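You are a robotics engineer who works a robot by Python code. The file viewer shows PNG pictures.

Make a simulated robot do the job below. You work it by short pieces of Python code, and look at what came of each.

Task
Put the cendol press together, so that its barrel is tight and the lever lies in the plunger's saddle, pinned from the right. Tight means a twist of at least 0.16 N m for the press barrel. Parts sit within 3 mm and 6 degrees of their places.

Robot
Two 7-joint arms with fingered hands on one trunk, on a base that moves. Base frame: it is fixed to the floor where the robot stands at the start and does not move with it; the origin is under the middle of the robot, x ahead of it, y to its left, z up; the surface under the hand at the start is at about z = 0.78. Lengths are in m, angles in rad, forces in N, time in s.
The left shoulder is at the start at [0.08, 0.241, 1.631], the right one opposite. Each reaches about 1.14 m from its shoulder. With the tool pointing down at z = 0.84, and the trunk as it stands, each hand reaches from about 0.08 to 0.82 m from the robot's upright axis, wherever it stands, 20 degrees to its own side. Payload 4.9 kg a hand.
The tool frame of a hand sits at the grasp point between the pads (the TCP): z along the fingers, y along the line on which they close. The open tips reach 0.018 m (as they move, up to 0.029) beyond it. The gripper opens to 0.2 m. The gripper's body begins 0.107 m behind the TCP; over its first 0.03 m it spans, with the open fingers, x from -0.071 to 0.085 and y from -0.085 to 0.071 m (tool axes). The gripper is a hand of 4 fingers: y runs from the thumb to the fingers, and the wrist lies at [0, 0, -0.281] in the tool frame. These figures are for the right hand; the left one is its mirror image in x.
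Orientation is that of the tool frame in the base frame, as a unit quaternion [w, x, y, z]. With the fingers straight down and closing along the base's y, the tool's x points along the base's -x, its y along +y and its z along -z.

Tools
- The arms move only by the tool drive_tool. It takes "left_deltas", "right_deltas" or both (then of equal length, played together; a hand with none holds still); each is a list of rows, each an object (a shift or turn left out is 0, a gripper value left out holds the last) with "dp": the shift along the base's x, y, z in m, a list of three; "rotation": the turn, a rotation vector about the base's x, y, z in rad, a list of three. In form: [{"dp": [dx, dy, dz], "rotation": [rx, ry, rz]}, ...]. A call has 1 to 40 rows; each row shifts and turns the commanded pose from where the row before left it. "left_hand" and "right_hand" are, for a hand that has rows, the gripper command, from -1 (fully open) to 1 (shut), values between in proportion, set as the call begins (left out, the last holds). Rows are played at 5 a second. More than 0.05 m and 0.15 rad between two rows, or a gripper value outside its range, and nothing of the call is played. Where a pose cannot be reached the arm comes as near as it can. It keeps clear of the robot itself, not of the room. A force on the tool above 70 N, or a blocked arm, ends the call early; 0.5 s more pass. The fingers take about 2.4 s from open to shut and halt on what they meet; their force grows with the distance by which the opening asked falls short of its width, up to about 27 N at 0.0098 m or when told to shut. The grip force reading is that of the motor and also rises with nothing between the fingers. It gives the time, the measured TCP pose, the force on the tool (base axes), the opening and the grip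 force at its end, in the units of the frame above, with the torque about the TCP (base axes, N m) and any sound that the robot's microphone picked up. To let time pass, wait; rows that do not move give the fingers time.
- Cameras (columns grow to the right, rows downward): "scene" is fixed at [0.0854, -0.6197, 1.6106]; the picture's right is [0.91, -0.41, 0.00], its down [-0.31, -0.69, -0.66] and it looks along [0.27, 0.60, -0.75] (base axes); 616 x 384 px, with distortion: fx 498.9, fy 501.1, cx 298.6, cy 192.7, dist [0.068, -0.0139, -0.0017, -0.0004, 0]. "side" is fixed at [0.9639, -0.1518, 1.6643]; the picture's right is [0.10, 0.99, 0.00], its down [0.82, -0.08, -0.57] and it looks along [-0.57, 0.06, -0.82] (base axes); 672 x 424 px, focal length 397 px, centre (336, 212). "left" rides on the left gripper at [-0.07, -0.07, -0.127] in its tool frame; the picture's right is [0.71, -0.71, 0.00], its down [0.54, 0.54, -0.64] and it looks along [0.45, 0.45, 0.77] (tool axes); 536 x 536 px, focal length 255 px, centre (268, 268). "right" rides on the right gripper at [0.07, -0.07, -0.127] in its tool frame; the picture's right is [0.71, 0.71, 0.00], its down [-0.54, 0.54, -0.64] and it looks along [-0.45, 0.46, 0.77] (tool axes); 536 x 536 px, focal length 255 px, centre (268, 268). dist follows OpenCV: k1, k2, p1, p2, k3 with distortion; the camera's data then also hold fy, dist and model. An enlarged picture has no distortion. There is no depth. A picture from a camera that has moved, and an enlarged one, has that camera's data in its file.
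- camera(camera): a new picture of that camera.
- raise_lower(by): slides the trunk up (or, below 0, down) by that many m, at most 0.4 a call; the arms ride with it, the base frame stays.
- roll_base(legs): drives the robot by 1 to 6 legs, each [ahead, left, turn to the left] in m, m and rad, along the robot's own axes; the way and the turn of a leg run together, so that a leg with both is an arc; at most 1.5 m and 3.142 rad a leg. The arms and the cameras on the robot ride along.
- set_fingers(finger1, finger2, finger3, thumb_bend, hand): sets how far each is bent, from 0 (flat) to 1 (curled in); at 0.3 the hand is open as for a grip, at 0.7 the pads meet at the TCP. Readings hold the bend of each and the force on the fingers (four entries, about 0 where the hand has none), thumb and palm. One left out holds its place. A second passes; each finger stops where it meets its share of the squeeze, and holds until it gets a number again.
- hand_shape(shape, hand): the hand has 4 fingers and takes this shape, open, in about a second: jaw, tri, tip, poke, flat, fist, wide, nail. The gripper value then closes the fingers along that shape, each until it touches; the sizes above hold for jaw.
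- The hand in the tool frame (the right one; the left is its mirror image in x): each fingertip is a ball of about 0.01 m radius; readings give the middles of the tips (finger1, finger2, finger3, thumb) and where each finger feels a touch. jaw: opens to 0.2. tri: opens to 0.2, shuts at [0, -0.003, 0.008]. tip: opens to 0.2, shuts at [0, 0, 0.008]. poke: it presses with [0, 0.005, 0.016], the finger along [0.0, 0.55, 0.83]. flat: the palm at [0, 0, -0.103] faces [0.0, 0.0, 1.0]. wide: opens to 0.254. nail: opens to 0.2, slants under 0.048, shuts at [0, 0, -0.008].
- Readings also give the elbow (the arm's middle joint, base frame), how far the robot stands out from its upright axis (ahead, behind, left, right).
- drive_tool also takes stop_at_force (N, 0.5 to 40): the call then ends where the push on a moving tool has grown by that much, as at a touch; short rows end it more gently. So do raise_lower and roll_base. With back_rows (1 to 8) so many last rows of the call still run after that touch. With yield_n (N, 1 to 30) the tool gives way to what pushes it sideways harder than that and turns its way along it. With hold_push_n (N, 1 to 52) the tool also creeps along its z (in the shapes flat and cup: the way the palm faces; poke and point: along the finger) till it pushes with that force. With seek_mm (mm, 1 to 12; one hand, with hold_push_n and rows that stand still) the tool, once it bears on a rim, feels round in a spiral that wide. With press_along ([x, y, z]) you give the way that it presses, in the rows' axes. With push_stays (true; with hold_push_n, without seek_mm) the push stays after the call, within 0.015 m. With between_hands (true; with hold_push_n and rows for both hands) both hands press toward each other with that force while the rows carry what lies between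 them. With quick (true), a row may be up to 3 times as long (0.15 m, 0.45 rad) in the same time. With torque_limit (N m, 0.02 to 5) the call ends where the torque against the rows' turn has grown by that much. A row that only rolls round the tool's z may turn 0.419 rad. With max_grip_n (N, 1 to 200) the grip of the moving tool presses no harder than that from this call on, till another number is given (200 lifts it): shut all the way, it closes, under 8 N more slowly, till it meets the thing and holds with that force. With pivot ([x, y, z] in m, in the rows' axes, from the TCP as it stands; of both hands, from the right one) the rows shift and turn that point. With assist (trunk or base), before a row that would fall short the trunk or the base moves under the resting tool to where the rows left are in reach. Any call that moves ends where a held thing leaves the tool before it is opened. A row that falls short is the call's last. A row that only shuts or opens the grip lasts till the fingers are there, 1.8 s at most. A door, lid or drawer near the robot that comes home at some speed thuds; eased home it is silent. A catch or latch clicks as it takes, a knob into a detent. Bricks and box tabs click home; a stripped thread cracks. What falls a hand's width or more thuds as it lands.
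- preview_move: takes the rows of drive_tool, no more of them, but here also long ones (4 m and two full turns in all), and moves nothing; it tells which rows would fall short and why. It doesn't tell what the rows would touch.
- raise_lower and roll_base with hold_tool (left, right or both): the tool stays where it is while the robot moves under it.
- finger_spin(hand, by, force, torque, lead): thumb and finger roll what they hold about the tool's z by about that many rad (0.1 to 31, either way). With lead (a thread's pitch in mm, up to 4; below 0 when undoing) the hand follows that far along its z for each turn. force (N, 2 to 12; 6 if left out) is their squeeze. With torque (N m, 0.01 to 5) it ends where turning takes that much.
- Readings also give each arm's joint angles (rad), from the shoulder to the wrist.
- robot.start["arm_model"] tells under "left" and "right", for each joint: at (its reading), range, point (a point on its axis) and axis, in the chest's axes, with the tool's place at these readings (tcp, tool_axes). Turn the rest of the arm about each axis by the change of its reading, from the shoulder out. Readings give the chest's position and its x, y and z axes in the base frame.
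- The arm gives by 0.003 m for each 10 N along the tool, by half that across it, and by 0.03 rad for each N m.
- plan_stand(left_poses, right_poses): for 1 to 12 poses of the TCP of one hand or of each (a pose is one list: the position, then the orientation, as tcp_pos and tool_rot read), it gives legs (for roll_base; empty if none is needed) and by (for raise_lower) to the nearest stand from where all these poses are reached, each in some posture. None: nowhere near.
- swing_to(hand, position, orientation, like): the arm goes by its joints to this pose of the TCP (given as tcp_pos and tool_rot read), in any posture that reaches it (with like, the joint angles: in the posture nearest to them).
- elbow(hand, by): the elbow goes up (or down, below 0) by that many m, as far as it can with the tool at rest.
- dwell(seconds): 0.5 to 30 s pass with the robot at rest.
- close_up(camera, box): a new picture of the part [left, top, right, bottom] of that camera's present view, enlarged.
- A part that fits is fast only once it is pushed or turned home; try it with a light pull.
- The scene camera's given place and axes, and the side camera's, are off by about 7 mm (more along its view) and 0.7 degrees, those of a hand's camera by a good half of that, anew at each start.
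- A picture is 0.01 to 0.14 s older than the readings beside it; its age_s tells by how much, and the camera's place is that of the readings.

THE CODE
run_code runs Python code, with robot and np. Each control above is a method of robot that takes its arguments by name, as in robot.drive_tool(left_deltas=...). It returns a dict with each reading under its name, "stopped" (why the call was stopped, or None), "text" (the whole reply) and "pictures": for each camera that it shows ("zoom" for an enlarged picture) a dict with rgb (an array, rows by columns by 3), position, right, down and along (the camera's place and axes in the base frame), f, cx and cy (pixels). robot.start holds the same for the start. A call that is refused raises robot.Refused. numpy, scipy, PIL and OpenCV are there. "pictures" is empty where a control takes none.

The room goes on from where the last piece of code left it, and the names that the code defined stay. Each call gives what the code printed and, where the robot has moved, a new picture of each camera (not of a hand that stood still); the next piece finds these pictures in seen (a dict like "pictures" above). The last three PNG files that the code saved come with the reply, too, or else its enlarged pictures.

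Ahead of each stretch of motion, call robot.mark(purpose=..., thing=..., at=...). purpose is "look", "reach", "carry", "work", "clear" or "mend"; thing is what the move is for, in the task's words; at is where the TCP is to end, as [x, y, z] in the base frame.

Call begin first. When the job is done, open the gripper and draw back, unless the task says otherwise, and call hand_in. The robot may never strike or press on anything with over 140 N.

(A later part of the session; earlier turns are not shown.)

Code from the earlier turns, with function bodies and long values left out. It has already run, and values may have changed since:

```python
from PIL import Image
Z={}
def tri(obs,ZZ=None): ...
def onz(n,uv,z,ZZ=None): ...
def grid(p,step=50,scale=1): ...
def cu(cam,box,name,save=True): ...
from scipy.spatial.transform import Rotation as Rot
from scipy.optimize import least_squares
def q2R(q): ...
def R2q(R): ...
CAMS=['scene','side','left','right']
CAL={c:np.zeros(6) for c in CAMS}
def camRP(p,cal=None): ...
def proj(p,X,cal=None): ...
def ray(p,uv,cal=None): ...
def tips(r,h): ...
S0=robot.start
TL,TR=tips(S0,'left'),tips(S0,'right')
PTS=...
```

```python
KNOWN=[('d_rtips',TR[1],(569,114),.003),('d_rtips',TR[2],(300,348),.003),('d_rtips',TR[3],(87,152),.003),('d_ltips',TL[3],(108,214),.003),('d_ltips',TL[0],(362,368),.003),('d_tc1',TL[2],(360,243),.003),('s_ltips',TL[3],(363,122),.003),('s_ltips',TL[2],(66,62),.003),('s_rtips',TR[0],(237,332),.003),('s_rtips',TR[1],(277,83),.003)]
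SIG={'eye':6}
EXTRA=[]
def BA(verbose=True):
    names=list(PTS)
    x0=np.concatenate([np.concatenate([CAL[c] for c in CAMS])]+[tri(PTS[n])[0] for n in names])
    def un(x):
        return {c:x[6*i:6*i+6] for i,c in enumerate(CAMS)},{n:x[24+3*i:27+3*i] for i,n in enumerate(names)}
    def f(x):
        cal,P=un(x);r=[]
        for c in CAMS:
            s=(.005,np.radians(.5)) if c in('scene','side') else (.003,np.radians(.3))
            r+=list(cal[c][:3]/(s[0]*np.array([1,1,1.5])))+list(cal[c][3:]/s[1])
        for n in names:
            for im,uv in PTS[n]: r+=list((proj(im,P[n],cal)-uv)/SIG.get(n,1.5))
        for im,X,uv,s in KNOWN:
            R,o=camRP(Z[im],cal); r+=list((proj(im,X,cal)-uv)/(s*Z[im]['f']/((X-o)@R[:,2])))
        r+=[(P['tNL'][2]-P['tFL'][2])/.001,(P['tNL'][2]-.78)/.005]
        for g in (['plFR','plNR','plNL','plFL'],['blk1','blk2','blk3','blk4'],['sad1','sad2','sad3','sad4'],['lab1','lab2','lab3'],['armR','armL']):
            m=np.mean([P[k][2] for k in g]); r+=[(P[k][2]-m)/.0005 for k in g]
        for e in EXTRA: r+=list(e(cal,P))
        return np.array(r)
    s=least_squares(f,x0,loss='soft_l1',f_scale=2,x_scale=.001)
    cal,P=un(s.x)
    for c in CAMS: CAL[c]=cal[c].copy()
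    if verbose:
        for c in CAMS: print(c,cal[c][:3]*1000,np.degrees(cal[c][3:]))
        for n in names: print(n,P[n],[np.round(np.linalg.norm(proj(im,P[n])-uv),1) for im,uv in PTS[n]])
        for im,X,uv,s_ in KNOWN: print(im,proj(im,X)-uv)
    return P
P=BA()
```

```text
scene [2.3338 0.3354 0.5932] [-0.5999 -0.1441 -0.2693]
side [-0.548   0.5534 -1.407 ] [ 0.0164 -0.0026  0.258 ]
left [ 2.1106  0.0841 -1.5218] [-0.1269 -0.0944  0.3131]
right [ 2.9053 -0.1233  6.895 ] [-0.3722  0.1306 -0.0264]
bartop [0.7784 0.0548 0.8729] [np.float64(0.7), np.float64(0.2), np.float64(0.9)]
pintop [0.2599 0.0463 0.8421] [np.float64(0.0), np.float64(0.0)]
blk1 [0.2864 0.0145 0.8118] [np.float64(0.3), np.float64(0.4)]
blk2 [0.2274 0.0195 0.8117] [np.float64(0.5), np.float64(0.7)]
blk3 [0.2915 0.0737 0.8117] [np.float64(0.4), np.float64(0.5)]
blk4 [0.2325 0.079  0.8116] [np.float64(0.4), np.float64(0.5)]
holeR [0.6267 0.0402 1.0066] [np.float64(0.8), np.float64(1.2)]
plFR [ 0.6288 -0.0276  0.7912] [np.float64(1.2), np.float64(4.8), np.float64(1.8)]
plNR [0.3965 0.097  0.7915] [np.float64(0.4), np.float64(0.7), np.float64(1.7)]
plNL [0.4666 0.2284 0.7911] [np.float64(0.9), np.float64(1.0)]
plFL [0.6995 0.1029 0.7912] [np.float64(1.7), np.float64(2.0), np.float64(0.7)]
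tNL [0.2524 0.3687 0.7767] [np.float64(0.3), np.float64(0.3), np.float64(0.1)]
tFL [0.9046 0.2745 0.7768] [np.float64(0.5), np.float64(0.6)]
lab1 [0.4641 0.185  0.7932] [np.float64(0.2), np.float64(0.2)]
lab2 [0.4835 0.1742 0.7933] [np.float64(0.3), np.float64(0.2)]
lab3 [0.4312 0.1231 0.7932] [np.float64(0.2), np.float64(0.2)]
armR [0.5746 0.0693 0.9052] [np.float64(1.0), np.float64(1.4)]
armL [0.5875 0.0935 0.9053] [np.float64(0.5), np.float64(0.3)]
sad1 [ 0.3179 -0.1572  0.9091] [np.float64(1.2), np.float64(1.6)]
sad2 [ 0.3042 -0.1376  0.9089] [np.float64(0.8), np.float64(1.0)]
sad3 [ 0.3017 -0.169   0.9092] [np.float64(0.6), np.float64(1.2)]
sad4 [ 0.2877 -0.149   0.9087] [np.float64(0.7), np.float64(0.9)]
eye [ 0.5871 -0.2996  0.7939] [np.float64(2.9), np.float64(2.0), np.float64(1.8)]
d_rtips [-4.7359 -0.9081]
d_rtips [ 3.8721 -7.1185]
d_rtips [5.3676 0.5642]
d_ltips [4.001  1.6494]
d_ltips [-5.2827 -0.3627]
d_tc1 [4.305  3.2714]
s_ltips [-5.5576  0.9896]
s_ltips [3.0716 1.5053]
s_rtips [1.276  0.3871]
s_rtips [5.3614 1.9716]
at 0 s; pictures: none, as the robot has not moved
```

```python
import cv2
def basis(ax):
    ax=np.asarray(ax,float);ax=ax/np.linalg.norm(ax)
    a=np.cross(ax,[0,0,1.]) if abs(ax[2])<.9 else np.cross([0,1.,0],ax)
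    a/=np.linalg.norm(a);return a,np.cross(ax,a),ax
def circ(c,r,ax=(0,0,1),n=120,a0=0,a1=2*np.pi):
    a,b,_=basis(ax);t=np.linspace(a0,a1,n)
    return np.asarray(c)+r*(np.cos(t)[:,None]*a+np.sin(t)[:,None]*b)
def dist_curve(im,C,uv,cal=None):
    q=proj(im,C,cal);a=q[:-1];d=q[1:]-a;uv=np.asarray(uv,float)
    t=np.clip(((uv-a)*d).sum(1)/((d*d).sum(1)+1e-12),0,1);e=uv-(a+t[:,None]*d)
    i=np.argmin((e*e).sum(1));return np.linalg.norm(e[i])*np.sign(d[i,0]*e[i,1]-d[i,1]*e[i,0])
def overlay(im,curves,name=None,scale=2,col=(255,0,0),crop=None):
    p=Z[im] if isinstance(im,str) else im
    I=cv2.resize(np.ascontiguousarray(p['rgb']),None,fx=scale,fy=scale,interpolation=cv2.INTER_CUBIC)
    for C in curves:
        C=np.atleast_2d(C);q=proj(p,C)*scale-.5
        if len(C)==1: cv2.drawMarker(I,tuple(int(round(v)) for v in q[0]),col,cv2.MARKER_CROSS,10,1)
        elif len(C)>30:
            for w in q[::2]:
                if abs(w).max()<1e4: cv2.circle(I,(int(round(w[0]*16)),int(round(w[1]*16))),14,col,-1,cv2.LINE_AA,4)
        else: cv2.polylines(I,[np.round(q*16).astype(np.int32)],False,col,1,cv2.LINE_AA,4)
    if crop: I=I[crop[1]*scale:crop[3]*scale,crop[0]*scale:crop[2]*scale]
    if name: Image.fromarray(I).save(name+'.png')
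    return I
def fitcirc(obs,c0,r0,ax=(0,0,1),fix=None):
    def f(x):
        r=[dist_curve(im,circ(x[:3],x[3],ax),uv) for im,L in obs for uv in L]
        if fix:
            for k,v in fix.items(): r.append((x[k]-v)/1e-5)
        return r
    s=least_squares(f,list(c0)+[r0],x_scale=.001);return s.x,np.round(np.abs(s.fun).max(),1)
print('bar top',fitcirc([('s_bar',[(261,88),(422,108),(330,47),(355,148)]),('d_barrel',[(268,170),(445,195),(345,91),(367,271)]),('r_bar',[(221,365),(364,348),(298,314),(285,401)])],P['bartop'],.029))
bx,by=P['bartop'][:2]
print('flange top',fitcirc([('s_bar',[(212,205),(398,233),(310,280)]),('d_barrel',[(225,215),(330,326)]),('r_bar',[(189,255),(350,235),(270,195)])],[bx,by,.81],.035,fix={0:bx,1:by}))
print('bar bot',fitcirc([('s_bar',[(212,270),(295,332),(350,315)]),('r_bar',[(262,152),(200,190),(315,175)])],[bx,by,.78],.03,fix={0:bx,1:by}))
print('ring out',fitcirc([('s_ring',[(125,160),(243,88),(250,241)]),('d_fork',[(222,160),(330,68),(456,180)])],[.545,.1,.905],.043))
print('ring in',fitcirc([('s_ring',[(153,163),(243,105),(335,168),(245,224)]),('d_fork',[(248,160),(335,89),(428,175)])],[.545,.1,.905],.033))
print('pl disc',fitcirc([('s_pl',[(222,283),(392,283),(305,360)]),('d_pl',[(277,277),(394,275),(335,322)])],[.303,-.153,.79],.026))
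```

```text
bar top (array([0.7782, 0.0547, 0.8736, 0.0299]), np.float64(2.2))
flange top (array([0.7784, 0.0548, 0.8122, 0.0358]), np.float64(3.6))
bar bot (array([0.7784, 0.0548, 0.7778, 0.0288]), np.float64(2.2))
ring out (array([0.5457, 0.101 , 0.9057, 0.0427]), np.float64(0.8))
ring in (array([0.5453, 0.1007, 0.9057, 0.0328]), np.float64(0.6))
pl disc (array([ 0.302 , -0.1528,  0.7894,  0.027 ]), np.float64(1.7))
at 0 s; pictures: none, as the robot has not moved
```

```python
bar=[circ([bx,by,.8736],.0299),circ([bx,by,.8122],.0358),circ([bx,by,.8122-.006],.0358),circ([bx,by,.7778],.0288)]
a=overlay('s_bar',bar,crop=(180,20,460,350));b=overlay('d_barrel',bar,crop=(190,50,470,380));c=overlay('r_bar',bar,crop=(140,110,420,440))
Image.fromarray(np.hstack([a,b,c])).save('o1.png')
cu('side',[480,250,672,424],'d_leaf')
cu('right',[130,300,400,470],'r_leaf')
```

```text
at 0 s; pictures: o1.png, d_leaf.png, r_leaf.png
```

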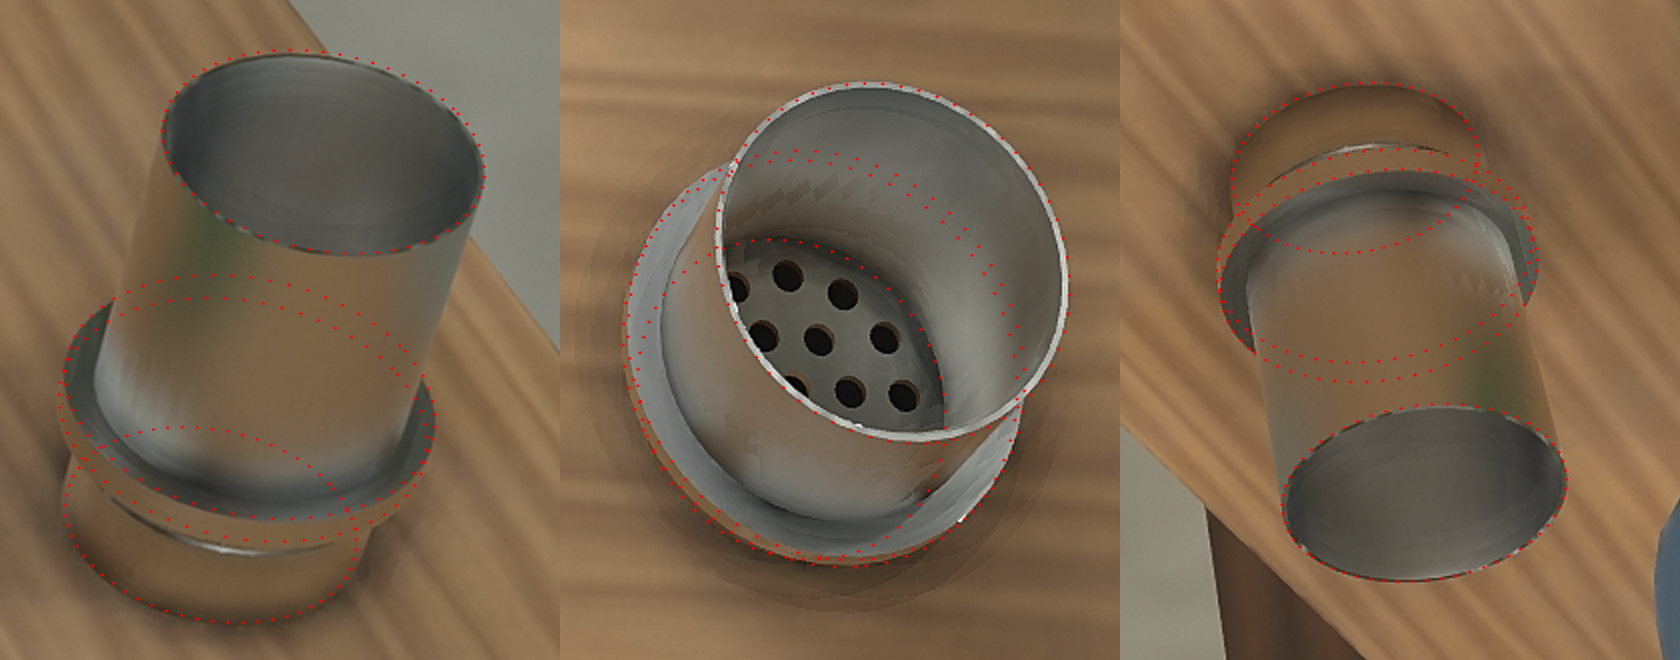

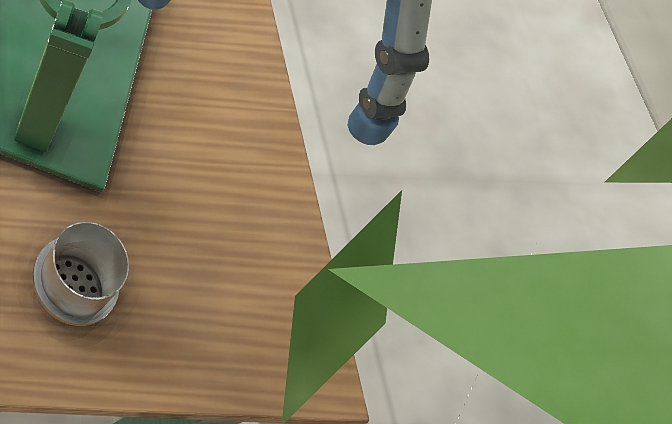

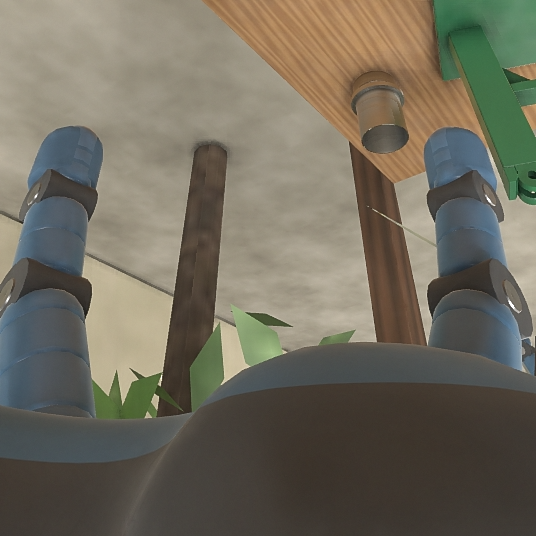

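```python
print(tri([('d_leaf',(284,423)),('s_ltips',(582,248)),('r_leaf',(367,206))]))
print(tri([('d_leaf',(402,190)),('s_ltips',(392,57))]))
print(tri([('d_leaf',(329,269)),('r_leaf',(232,305))]))
print(tri([('d_leaf',(329,269)),('r_leaf',(355,330))]))
def Rdown(yaw): # tool pointing down, turned by yaw about base z from the start orientation
    return Rot.from_euler('z',yaw).as_matrix()@np.diag([-1.,1,-1])
LAST=dict(S0)
def pose(h,r=None):
    r=r or LAST; return np.array(r[h+'_tcp_pos']),q2R(r[h+'_tool_rot'])
def rows_to(p0,R0,wps):
    rows=[]
    for p,R in wps:
        rows.append({'dp':[float(v) for v in np.array(p)-p0],'rotation':[float(v) for v in Rot.from_matrix(R@R0.T).as_rotvec()]});p0,R0=np.array(p),R
    return rows
p0,R0=pose('left')
for yaw in (0,-45,45):
    R=Rdown(np.radians(yaw))
    r=robot.preview_move(left_deltas=rows_to(p0,R0,[([.778,.055,1.0],R),([.778,.055,.85],R),([.778,.055,1.0],R),([.69,.16,1.05],R),([.545,.101,1.03],R),([.545,.101,.95],R)]))
    print(yaw,r['text'])
```

```text
(array([0.9023, 0.1738, 0.8625]), array([0.0038, 0.0014, 0.0026]))
(array([0.7812, 0.2551, 0.9845]), array([0.0018, 0.0018]))
(array([0.9007, 0.0291, 1.1018]), array([0.0967, 0.0967]))
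(array([0.8679, 0.1125, 1.0742]), array([0.032, 0.032]))
0 left hand would fall short: row 2 (row 2: the arm is stretched; short by 0.02 m and 0.0 rad; another posture of the arm reaches the last pose; with assist the robot looks for a place from which the rows are in reach)
left fingertips at the last pose, as now bent (base frame): [[0.653, 0.103, 0.943], [0.543, 0.213, 0.943], [0.433, 0.103, 0.943], [0.543, -0.007, 0.943]]
-45 left hand would fall short: row 2 (row 2: the arm is stretched; short by 0.021 m and 0.0 rad; another posture of the arm reaches the last pose; with assist the robot looks for a place from which the rows are in reach)
left fingertips at the last pose, as now bent (base frame): [[0.621, 0.025, 0.943], [0.621, 0.18, 0.943], [0.465, 0.18, 0.943], [0.465, 0.025, 0.943]]
45 left hand would fall short: row 2 (row 2: the arm is stretched; short by 0.02 m and 0.0 rad; another posture of the arm reaches the last pose; with assist the robot looks for a place from which the rows are in reach)
left fingertips at the last pose, as now bent (base frame): [[0.621, 0.18, 0.943], [0.465, 0.18, 0.943], [0.465, 0.025, 0.943], [0.621, 0.025, 0.943]]
at 0 s; pictures: scene, side
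```

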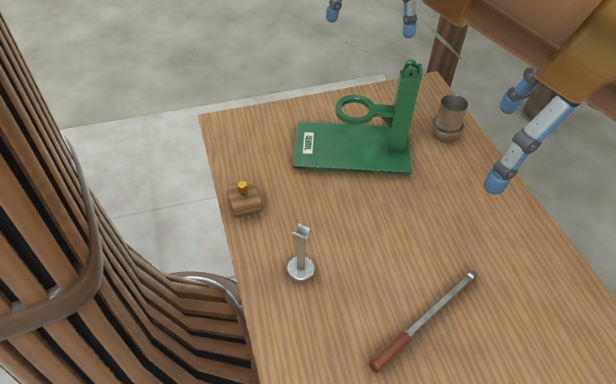

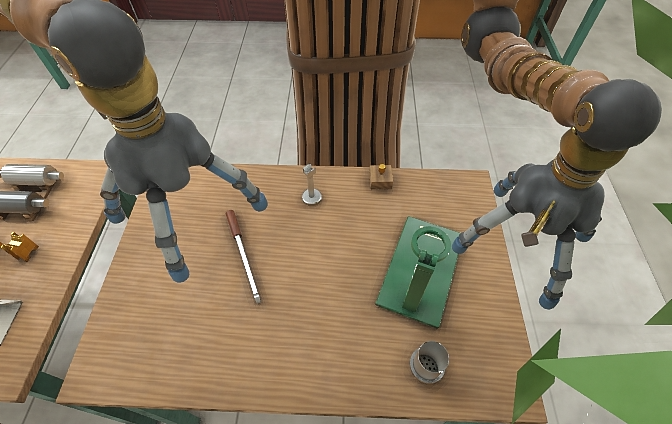

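```python
zt=.7775
print('leaf ray',[onz('d_leaf',(329,269),z) for z in (1.1,1.2,1.3,1.4)])
print('handle end',tri([('s_lev',(145,342)),('d_lev',(258,49))]))
print('bar at handle',tri([('s_lev',(255,234)),('d_lev',(287,138))]))
print('bar at eye',tri([('s_lev',(451,56)),('d_lev',(357,360)),('r_lev',(271,377))]))
for im,a,b in [('r_lev',(258,369),(286,383)),('d_lev',(349,361),(365,358)),('d_lev',(280,140),(295,136))]:
    print(im,onz(im,a,.796),onz(im,b,.796),np.linalg.norm(onz(im,a,.796)-onz(im,b,.796)))
print('pin head',fitcirc([('s_pin',[(258,117),(312,117),(285,97),(285,138)]),('d_pin',[(324,157),(364,158),(343,143),(343,172)])],P['pintop'],.009))
px,py=P['pintop'][:2]
print('pin head bot',fitcirc([('s_pin',[(262,160),(315,157),(289,173)]),('d_pin',[(321,186),(361,188),(340,200)])],[px,py,.82],.009,fix={0:px,1:py}))
print('holeL',tri([('s_fork',(303,131)),('l_fork',(322,190))]))
o,d=ray('l_fork',(134,259)); u=np.array([.881,-.473,0]);v=np.array([.473,.881,0])
for w in (.03,.034,.038,.04):
    t=((P['holeR']+w*v-o)@v)/(d@v); print(w,o+t*d,(o+t*d-P['holeR'])@u)
AM=S0['arm_model']
def fk(h,q,chest=None,full=False):
    m=AM[h];R=np.eye(3);t=np.zeros(3);pts=[];axs=[]
    for i in range(7):
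        a=np.array(m['axis'][i]);a/=np.linalg.norm(a);p=np.array(m['point'][i])
        pts.append(R@p+t);axs.append(R@a)
        Ri=Rot.from_rotvec(a*(q[i]-m['at'][i])).as_matrix()
        t=R@(p-Ri@p)+t;R=R@Ri
    c=np.array(S0['chest position']) if chest is None else np.array(chest)
    C=np.array(S0['chest axes']).T
    T=np.array(m['tool_axes']).T
    out=(c+C@(R@np.array(m['tcp'])+t),C@R@T)
    return out+(c+np.array(pts)@C.T,) if full else out
print(fk('left',S0['left_joint angles']),fk('right',S0['right_joint angles']))
```

```text
leaf ray [array([0.8505, 0.1276, 1.1   ]), array([0.8708, 0.0781, 1.2   ]), array([0.8911, 0.0285, 1.3   ]), array([ 0.9113, -0.0211,  1.4   ])]
handle end (array([ 0.3344, -0.3757,  0.7898]), array([0.0006, 0.0006]))
bar at handle (array([ 0.4147, -0.351 ,  0.798 ]), array([0.0005, 0.0005]))
bar at eye (array([ 0.5772, -0.3032,  0.7978]), array([0.0007, 0.0006, 0.0003]))
r_lev [ 0.5789 -0.307   0.796 ] [ 0.5757 -0.2983  0.796 ] 0.009270580887328612
d_lev [ 0.5761 -0.3079  0.796 ] [ 0.5752 -0.2982  0.796 ] 0.00965916799683384
d_lev [ 0.4142 -0.3556  0.796 ] [ 0.4121 -0.3458  0.796 ] 0.010010157444114052
pin head (array([0.2599, 0.0465, 0.8417, 0.0092]), np.float64(0.6))
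pin head bot (array([0.2599, 0.0463, 0.8239, 0.0096]), np.float64(1.2))
holeL (array([0.6327, 0.0522, 1.014 ]), array([0.0016, 0.0016]))
0.03 [0.6404 0.0669 1.0057] -0.0006068004625153196
0.034 [0.6435 0.0698 1.0138] 0.0007414894660582519
0.038 [0.6465 0.0727 1.0218] 0.0020897793946318215
0.04 [0.6481 0.0741 1.0258] 0.00276392435891866
(array([0.6421, 0.2099, 1.0725]), array([[-1.    ,  0.0007,  0.004 ],
       [ 0.0008,  1.    ,  0.0001],
       [-0.004 ,  0.0001, -1.    ]])) (array([ 0.5779, -0.346 ,  1.1612]), array([[-1.    ,  0.001 ,  0.001 ],
       [ 0.001 ,  1.    , -0.0004],
       [-0.001 , -0.0004, -1.    ]]))
at 0 s; pictures: none, as the robot has not moved
```

```python
from scipy.interpolate import PchipInterpolator, CubicSpline
from scipy.spatial.transform import Slerp
LOG=[]
def upd(r,show=True,h=None):
    LAST.update({k:v for k,v in r.items() if k not in('pictures','text')});LOG.append({k:v for k,v in r.items() if k!='pictures'})
    if show:
        print('t',r.get('time_s'),'stopped:',r.get('stopped'))
        for hh in ([h] if h else ['left','right']):
            if hh+'_tcp_pos' not in r: continue
            R=q2R(r[hh+'_tool_rot'])
            print(' ',hh,r[hh+'_tcp_pos'],'z',R[:,2],'yaw %.1f'%np.degrees(np.arctan2(-R[0,1],R[1,1])),'F',r[hh+'_contact_force'],'M',r[hh+'_moment'],'w',r[hh+'_grip_width'],'g',r[hh+'_grasp_force'])
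            print('   q',r[hh+'_joint angles'],'elbow',r[hh+'_elbow'],'ff',r.get(hh+'_finger forces'))
            print('   tips',r[hh+'_fingertips'])
        ex=[l for l in r['text'].split('\n') if not any(l.startswith(k+':') for k in S0.keys())]
        print('  chest',r.get('chest position'),ex)
    return r
def path(p0,R0,wps,vmax=.04,wmax=.13,n=None,blend=.04):
    # flowing path through the waypoints (corners rounded), eased at both ends
    ps=[np.array(p0,float)]+[np.array(w[0],float) for w in wps];Rs=[R0]+[w[1] for w in wps]
    seg=[max(np.linalg.norm(ps[i+1]-ps[i])/vmax,np.linalg.norm(Rot.from_matrix(Rs[i+1]@Rs[i].T).as_rotvec())/wmax,1e-6) for i in range(len(wps))]
    T=np.concatenate([[0],np.cumsum(seg)]);sl=Slerp(T,Rot.from_matrix(np.array(Rs)));ps=np.array(ps)
    N=n or max(2,int(np.ceil(T[-1]+2)))
    k=np.arange(N)+.5;w=np.minimum(1,np.minimum(k,N-k)/2.);s=np.cumsum(w)/w.sum()*T[-1]
    out=[]
    for t in s:
        hw=min(blend/vmax,t,T[-1]-t);tt=np.clip(t+np.linspace(-1,1,9)*max(hw,0),0,T[-1])
        p=np.array([np.interp(tt,T,ps[:,j]).mean() for j in range(3)])
        out.append((p,sl(tt).mean().as_matrix()))
    return out
def mkrows(h,wps,**k):
    p0,R0=pose(h);return rows_to(p0,R0,path(p0,R0,wps,**k))
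def gv(w): return float(np.clip(1-w/.1,-1,1))
def go(h,wps,w=None,show=True,pk={},**kw):
    rows=mkrows(h,wps,**pk);a={h+'_deltas':rows}
    if w is not None: a[h+'_hand']=gv(w)
    return upd(robot.drive_tool(**a,**kw),show,h)
def prev(h,wps,**k):
    print(robot.preview_move(**{h+'_deltas':mkrows(h,wps,**k)})['text'])
B=np.array([bx,by])
wps=[([.74,.10,1.07],Rdown(0)),([bx,by,1.01],Rdown(0))]
prev('left',wps,vmax=.03)
robot.mark(purpose='reach',thing='press barrel',at=[float(bx),float(by),.867])
go('left',wps,w=.095,pk=dict(vmax=.03))
upd(robot.raise_lower(by=-.06))
```

```text
every row is in reach
left fingertips at the last pose, as now bent (base frame): [[0.886, 0.056, 1.003], [0.776, 0.166, 1.003], [0.666, 0.056, 1.003], [0.776, -0.054, 1.003]]
t 3.1 stopped: None
  left [0.7766, 0.0568, 1.0103] z [ 0.002 -0.002 -1.   ] yaw -0.0 F [0.1, -0.9, -1.0] M [-0.02, -0.01, -0.01] w 0.0954 g 0.0
   q [-0.239, 0.635, -0.037, 1.035, 0.021, -1.662, 1.841] elbow [0.3701, 0.1695, 1.2976] ff [0.0, 0.0, 0.1, 0.0, 0.0, 0.0]
   tips [[-0.0569, 0.0001, 0.0075], [0.0, 0.0567, 0.0083], [0.0569, 0.0, 0.0076], [0.0001, -0.0587, 0.008]]
  chest [0.007, -0.0028, 1.6316] ["left joints allow a turn about the tool's z of: [5.236, -1.222]"]
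t 4.4 stopped: None
  left [0.7754, 0.0562, 0.9516] z [ 0.002 -0.002 -1.   ] yaw 0.1 F [0.3, -1.2, 0.1] M [-0.02, 0.0, -0.01] w 0.0954 g 0.0
   q [-0.23, 0.635, -0.054, 1.037, 0.031, -1.663, 1.848] elbow [0.3732, 0.1691, 1.2365] ff [0.1, 0.0, 0.0, 0.0, 0.1, 0.1]
   tips [[-0.0569, 0.0001, 0.0075], [0.0, 0.0567, 0.0083], [0.0569, 0.0, 0.0076], [0.0001, -0.0587, 0.008]]
  right [0.5815, -0.3482, 1.1005] z [ 0.     0.002 -1.   ] yaw -0.1 F [0.3, -0.5, -0.2] M [-0.02, 0.03, -0.02] w 0.2001 g 0.1
   q [1.187, 1.337, -1.841, 1.984, 1.243, -1.424, -0.716] elbow [0.2788, -0.6265, 1.4541] ff [0.0, 0.1, 0.0, 0.1, 0.1, 0.0]
   tips [[0.1091, 0.0, 0.0079], [-0.0003, 0.1088, 0.0078], [-0.109, 0.0001, 0.0076], [-0.0002, -0.1098, 0.008]]
  chest [0.0081, -0.0032, 1.5713] []
at 4 s; pictures: scene, right, left, side
```

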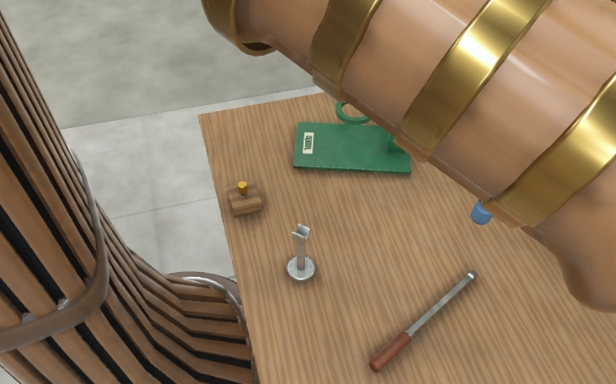

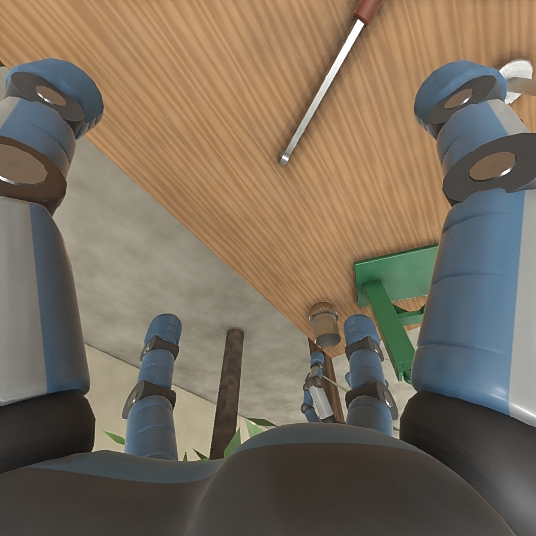

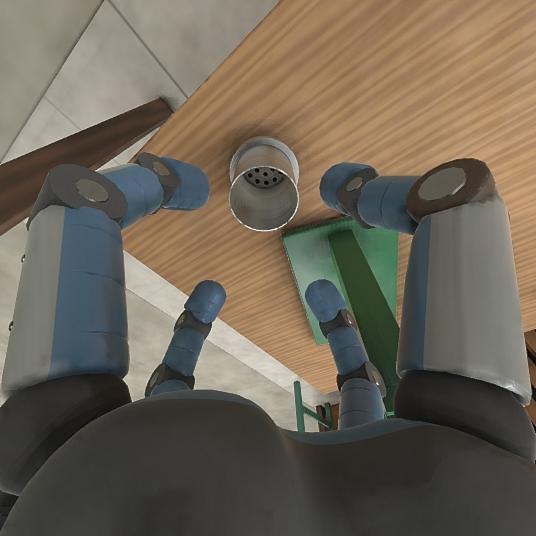

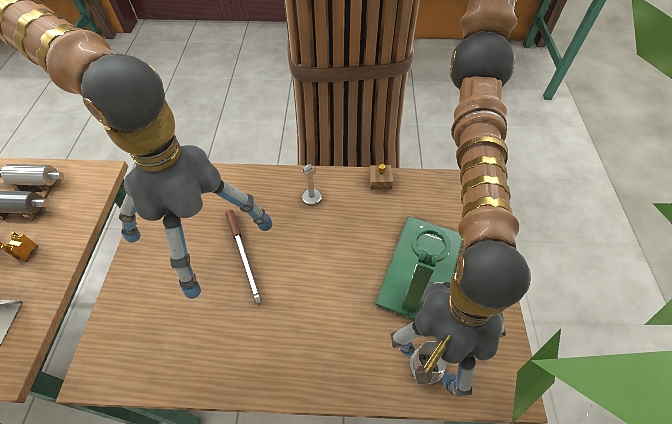

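```python
def keep(name,cam):
    p=dict(seen[cam]);p['cam']=cam;Z[name]=p;return p
keep('l1','left');L1=dict(LAST)
cu('left',[215,125,325,235],'l1_bar')
cu('left',[260,200,420,360],'l1_fr')
cu('right',[280,290,420,430],'r1_hand')
def toolpt(im,uv,axis,val,r,h):
    p,R=pose(h,r);o,d=ray(im,uv);o=R.T@(o-p);d=R.T@d
    return o+d*(val-o[axis])/d[axis]
# side discs of the joints; finger1 lies in plane y=0, thumb in x=0
for off in (.012,.015):
    print(off,'f1 mid',toolpt('l1',(92,190),1,-off,L1,'left'),'f1 dist',toolpt('l1',(161,166),1,-off,L1,'left'),'th mid',toolpt('l1',(442,183),0,-off,L1,'left'),'th dist',toolpt('l1',(355,184),0,-off,L1,'left'))
print('tips',proj('l1',tips(L1,'left')))
Z['l0']=dict(S0['pictures']['left'],cam='left')
for off in (.012,.015):
    print(off,'f1 mid',toolpt('l0',(47,176),1,-off,S0,'left'),'f1 dist',toolpt('l0',(76,112),1,-off,S0,'left'),'th mid',toolpt('l0',(470,174),0,-off,S0,'left'),'th dist',toolpt('l0',(450,110),0,-off,S0,'left'))
print('tips',proj('l0',tips(S0,'left')))
```

```text
0.012 f1 mid [-0.085  -0.012  -0.0533] f1 dist [-0.0759 -0.012  -0.0131] th mid [-0.012  -0.0876 -0.0543] th dist [-0.012  -0.0678 -0.0205]
0.015 f1 mid [-0.0843 -0.015  -0.057 ] f1 dist [-0.0756 -0.015  -0.0188] th mid [-0.015  -0.0868 -0.0581] th dist [-0.015  -0.0681 -0.0262]
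tips [[192.5804 193.4988]
 [213.9697 292.8858]
 [319.3009 293.1662]
 [339.6732 189.9176]]
0.012 f1 mid [-0.0925 -0.012  -0.0589] f1 dist [-0.1056 -0.012  -0.0213] th mid [-0.012  -0.0926 -0.0594] th dist [-0.012  -0.1061 -0.0242]
0.015 f1 mid [-0.0913 -0.015  -0.0624] f1 dist [-0.1037 -0.015  -0.0266] th mid [-0.015  -0.0915 -0.063 ] th dist [-0.015  -0.1042 -0.0298]
tips [[ 93.4633 114.416 ]
 [173.8429 323.6731]
 [357.1586 323.7051]
 [431.1661 113.8642]]
at 4 s; pictures: l1_bar.png, l1_fr.png, r1_hand.png
```

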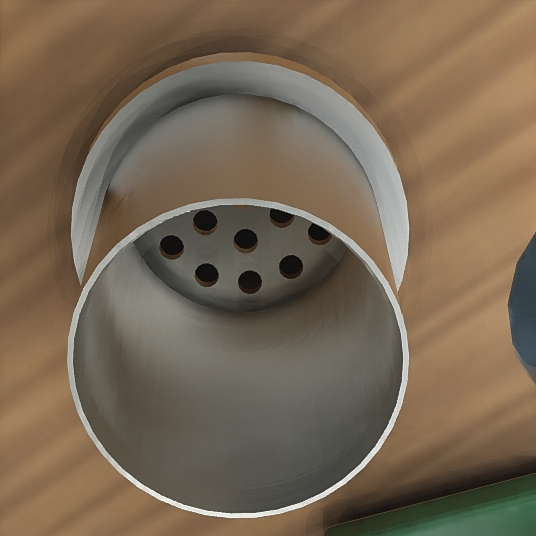

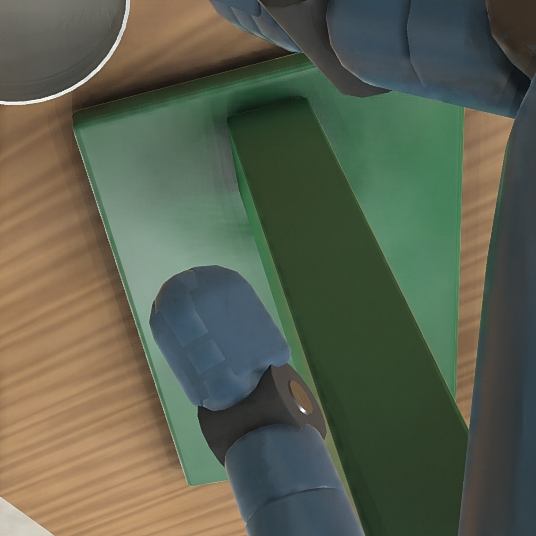

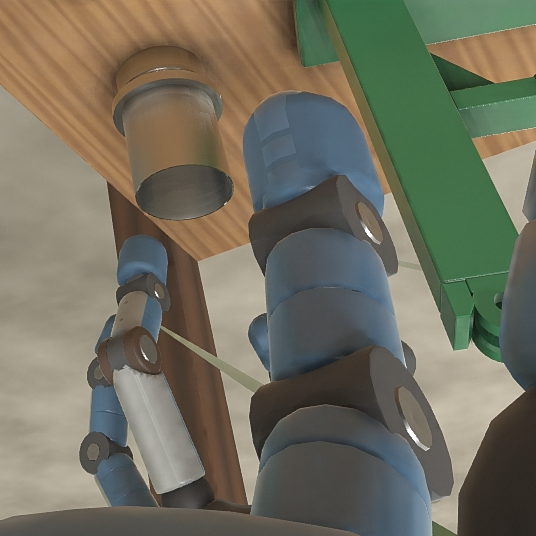

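```python
def edgepts(im,C,half=5,n=None,sign=0,thr=8):
    # subpixel strongest edge across a projected curve
    from scipy.ndimage import map_coordinates,gaussian_filter
    p=Z[im];G=gaussian_filter(p['rgb'].astype(float),(0.8,0.8,0));q=proj(p,C)
    t=np.gradient(q,axis=0);t/=np.linalg.norm(t,axis=1)[:,None]+1e-9;nn=np.stack([t[:,1],-t[:,0]],1)
    s=np.arange(-half,half+.01,.25);out=[]
    for a,b in zip(q,nn):
        xy=a+s[:,None]*b-.5
        if xy.min()<1 or xy[:,0].max()>G.shape[1]-2 or xy[:,1].max()>G.shape[0]-2: continue
        pr=np.stack([map_coordinates(G[...,c],[xy[:,1],xy[:,0]],order=1) for c in range(3)],1)
        g=np.gradient(pr,axis=0)*4;m=np.linalg.norm(g,axis=1) if sign==0 else sign*g.sum(1)/1.7
        i=np.argmax(m)
        if m[i]>thr and 0<i<len(s)-1: out.append(a+s[i]*b)
    return out
PTS['plFL'].append(('l1_fr',(73,120)))
PTS['plNL'].append(('l1_fr',(189,486)))
PTS['plFL']=[o for o in PTS['plFL']]
PTS['tFL'].append(('r1_hand',(201,261)))
CURV=[('l1_bar',[(67,360),(409,355),(240,198),(240,518),(118,245),(120,475),(358,473),(360,245)])]
def e_bar(cal,P):
    return [dist_curve(im,circ(P['bartop'],.0298,n=90),uv,cal)/1.5 for im,L in CURV for uv in L]
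print(fitcirc(CURV[:1]+[],P['bartop'],.03,fix={3:.0298}))
print(fitcirc(CURV[:1]+[],P['bartop'],.03,fix={2:.8733}))
print(proj('l1_fr',P['plFL']),proj('l1_fr',P['plNL']),proj('r1_hand',P['tFL']),proj('r1_hand',P['bartop']))
```

```text
(array([0.779 , 0.0554, 0.8773, 0.0298]), np.float64(1.5))
(array([0.7777, 0.0569, 0.8733, 0.0304]), np.float64(1.5))
[ 76.2486 117.7826] [191.2899 481.0841] [196.4499 259.4077] [183.1947 190.3191]
at 4 s; pictures: none, as the robot has not moved
```

```python
go('left',[([.778,.0558,.875],Rdown(0))],w=.08,pk=dict(vmax=.025))
cu('left',[190,160,340,310],'l2_bar');L2=dict(LAST)
cu('right',[280,270,390,380],'r2_bar')
```

```text
t 6.0 stopped: None
  left [0.7779, 0.0563, 0.8753] z [ 0.002 -0.002 -1.   ] yaw 0.1 F [0.0, -0.4, 0.5] M [-0.02, -0.03, 0.02] w 0.0794 g 0.1
   q [-0.237, 0.674, -0.047, 0.782, 0.03, -1.449, 1.843] elbow [0.3853, 0.1673, 1.2469] ff [0.0, 0.0, 0.1, 0.0, 0.0, 0.0]
   tips [[-0.0497, -0.0001, 0.0075], [-0.0009, 0.0505, 0.008], [0.0506, -0.0002, 0.0078], [0.0001, -0.0503, 0.008]]
  chest [0.0085, -0.0033, 1.5713] ["left joints allow a turn about the tool's z of: [5.061, -1.222]"]
at 6 s; pictures: scene, left, side, l2_bar.png, r2_bar.png
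```

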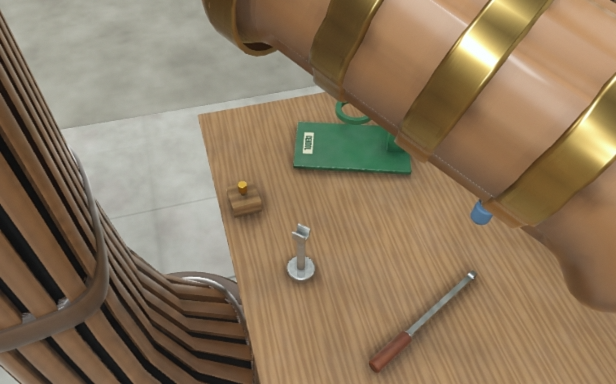

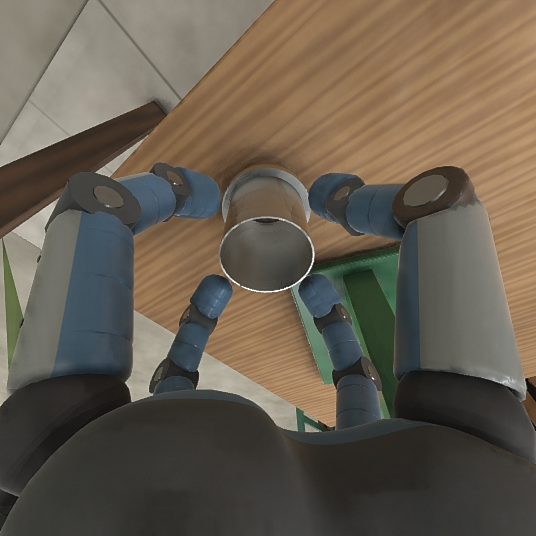

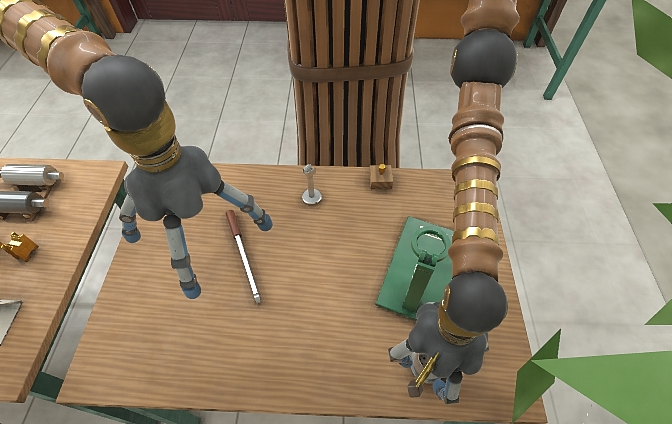

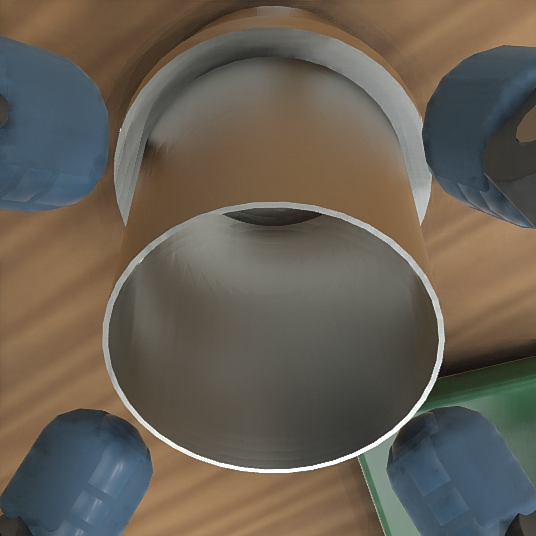

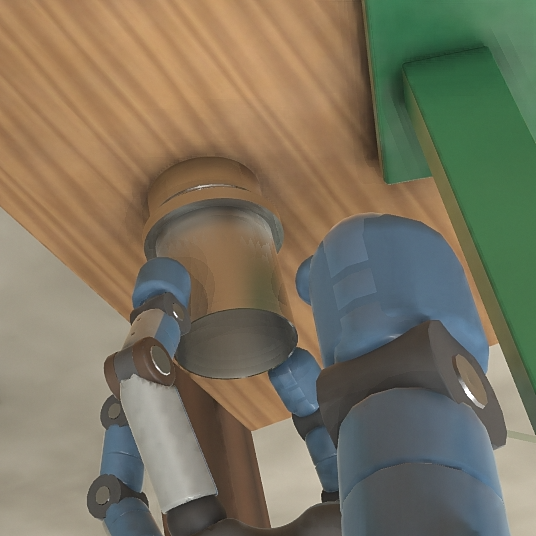

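```python
CURV.append(('l2_bar',[(102,338),(445,335),(273,201),(273,473),(150,244),(150,432),(398,430),(398,245)]))
print(fitcirc(CURV,P['bartop'],.03))
print(fitcirc(CURV[1:],P['bartop'],.03,fix={3:.0298}))
T=tips(LAST,'left');print(T)
cv=[circ(P['bartop'],.0298)]+[t[None] for t in T]
for t in T: cv.append(circ(t,.01,ax=t-Z['l2_bar']['position']))
overlay('l2_bar',cv,'o1')
cv=[circ(P['bartop'],.0298)]+[circ(t,.01,ax=t-Z['r2_bar']['position']) for t in T]
overlay('r2_bar',cv,'o2');
```

```text
(array([0.7767, 0.0577, 0.8707, 0.0308]), np.float64(1.7))
(array([0.7791, 0.055 , 0.8752, 0.0298]), np.float64(0.8))
[[0.8276 0.0563 0.8679]
 [0.7787 0.1068 0.8672]
 [0.7273 0.056  0.8674]
 [0.7779 0.006  0.8674]]
at 6 s; pictures: o1.png, o2.png
```

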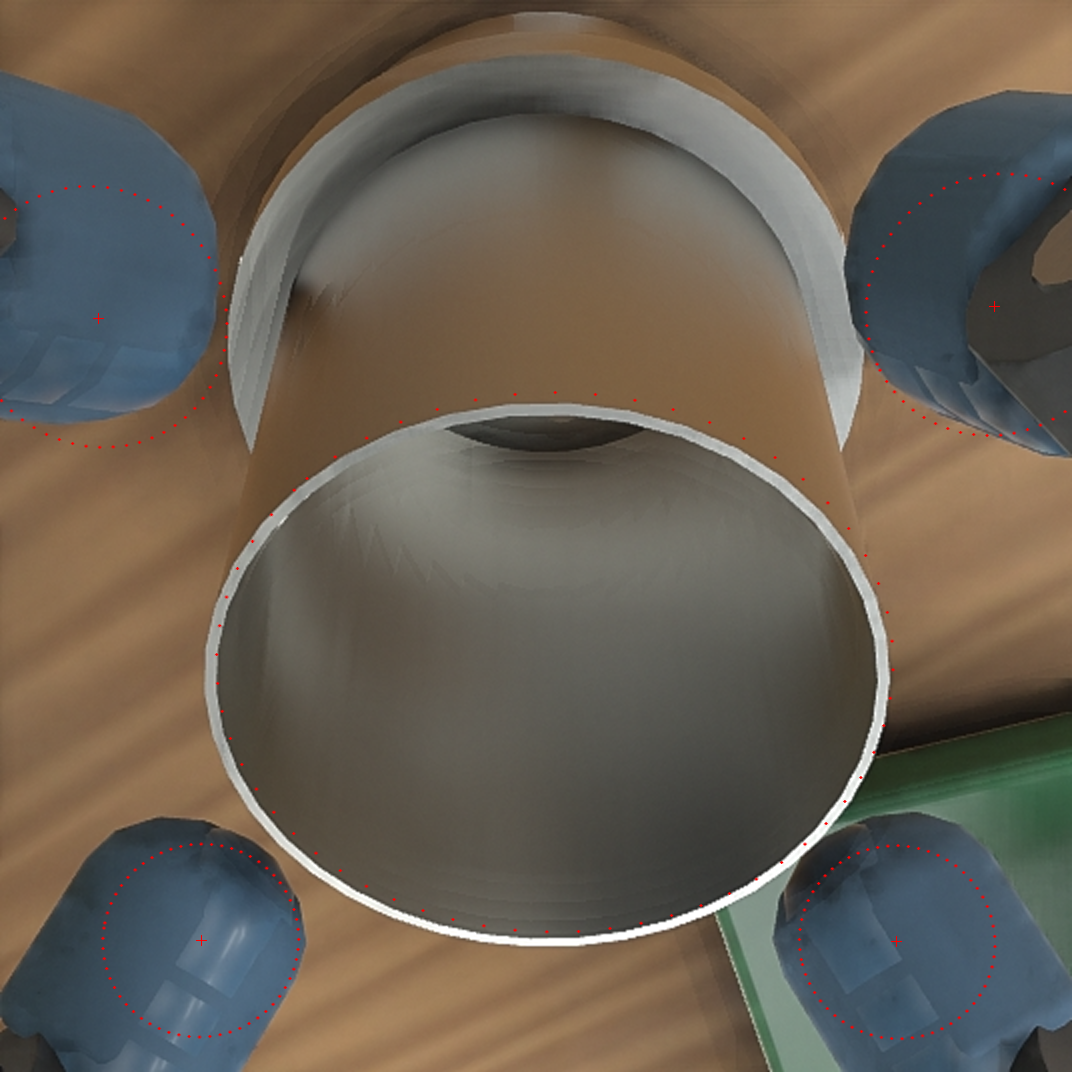

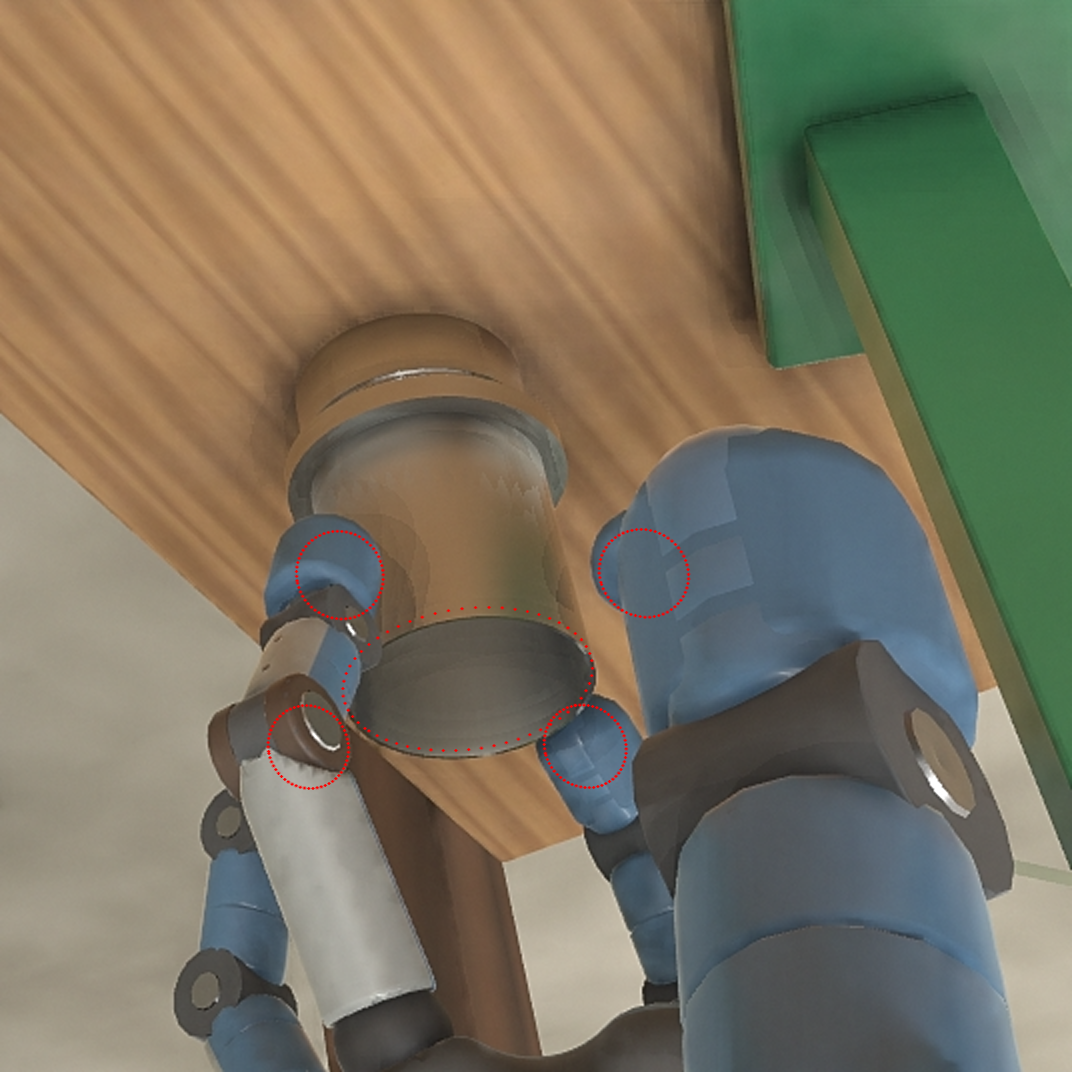

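```python
r=upd(robot.drive_tool(left_deltas=[{'dp':[0,0,0]}],left_hand=1,max_grip_n=16),h='left')
cu('left',[190,160,340,310],'l3_bar');L3=dict(LAST)
cu('right',[280,290,420,430],'r3_hand')
print(tips(LAST,'left'),LAST['left_bend'])
```

```text
t 8.1 stopped: None
  left [0.7784, 0.0559, 0.875] z [ 0.002 -0.002 -1.   ] yaw 0.1 F [0.1, -0.2, 1.0] M [0.01, 0.01, 0.02] w 0.0539 g 15.8
   q [-0.239, 0.675, -0.047, 0.777, 0.03, -1.447, 1.843] elbow [0.3796, 0.1647, 1.2472] ff [14.2, 14.1, 15.0, 0.0, 14.6, 0.0]
   tips [[-0.0363, 0.0004, 0.0083], [-0.0004, 0.0358, 0.0076], [0.0369, 0.0, 0.0081], [-0.0002, -0.0368, 0.0082]]
  chest [0.0071, -0.0033, 1.571] ['left_mean force: [-0.03, 0.02, 0.32]', 'left_touch: [[-0.0296, 0.0012, 0.0076], [0.0007, 0.0286, 0.0083], [0.03, -0.0001, 0.0087], [-0.001, -0.0307, 0.0076]]', 'right_mean force: [-0.09, -0.01, 0.06]', "left joints allow a turn about the tool's z of: [5.061, -1.222]"]
[[0.8147 0.0564 0.8668]
 [0.7787 0.0917 0.8673]
 [0.7415 0.0558 0.8668]
 [0.7787 0.0191 0.8669]] [0.6, 0.6, 0.59, 0.59]
at 8 s; pictures: scene, left, side, l3_bar.png, r3_hand.png
```

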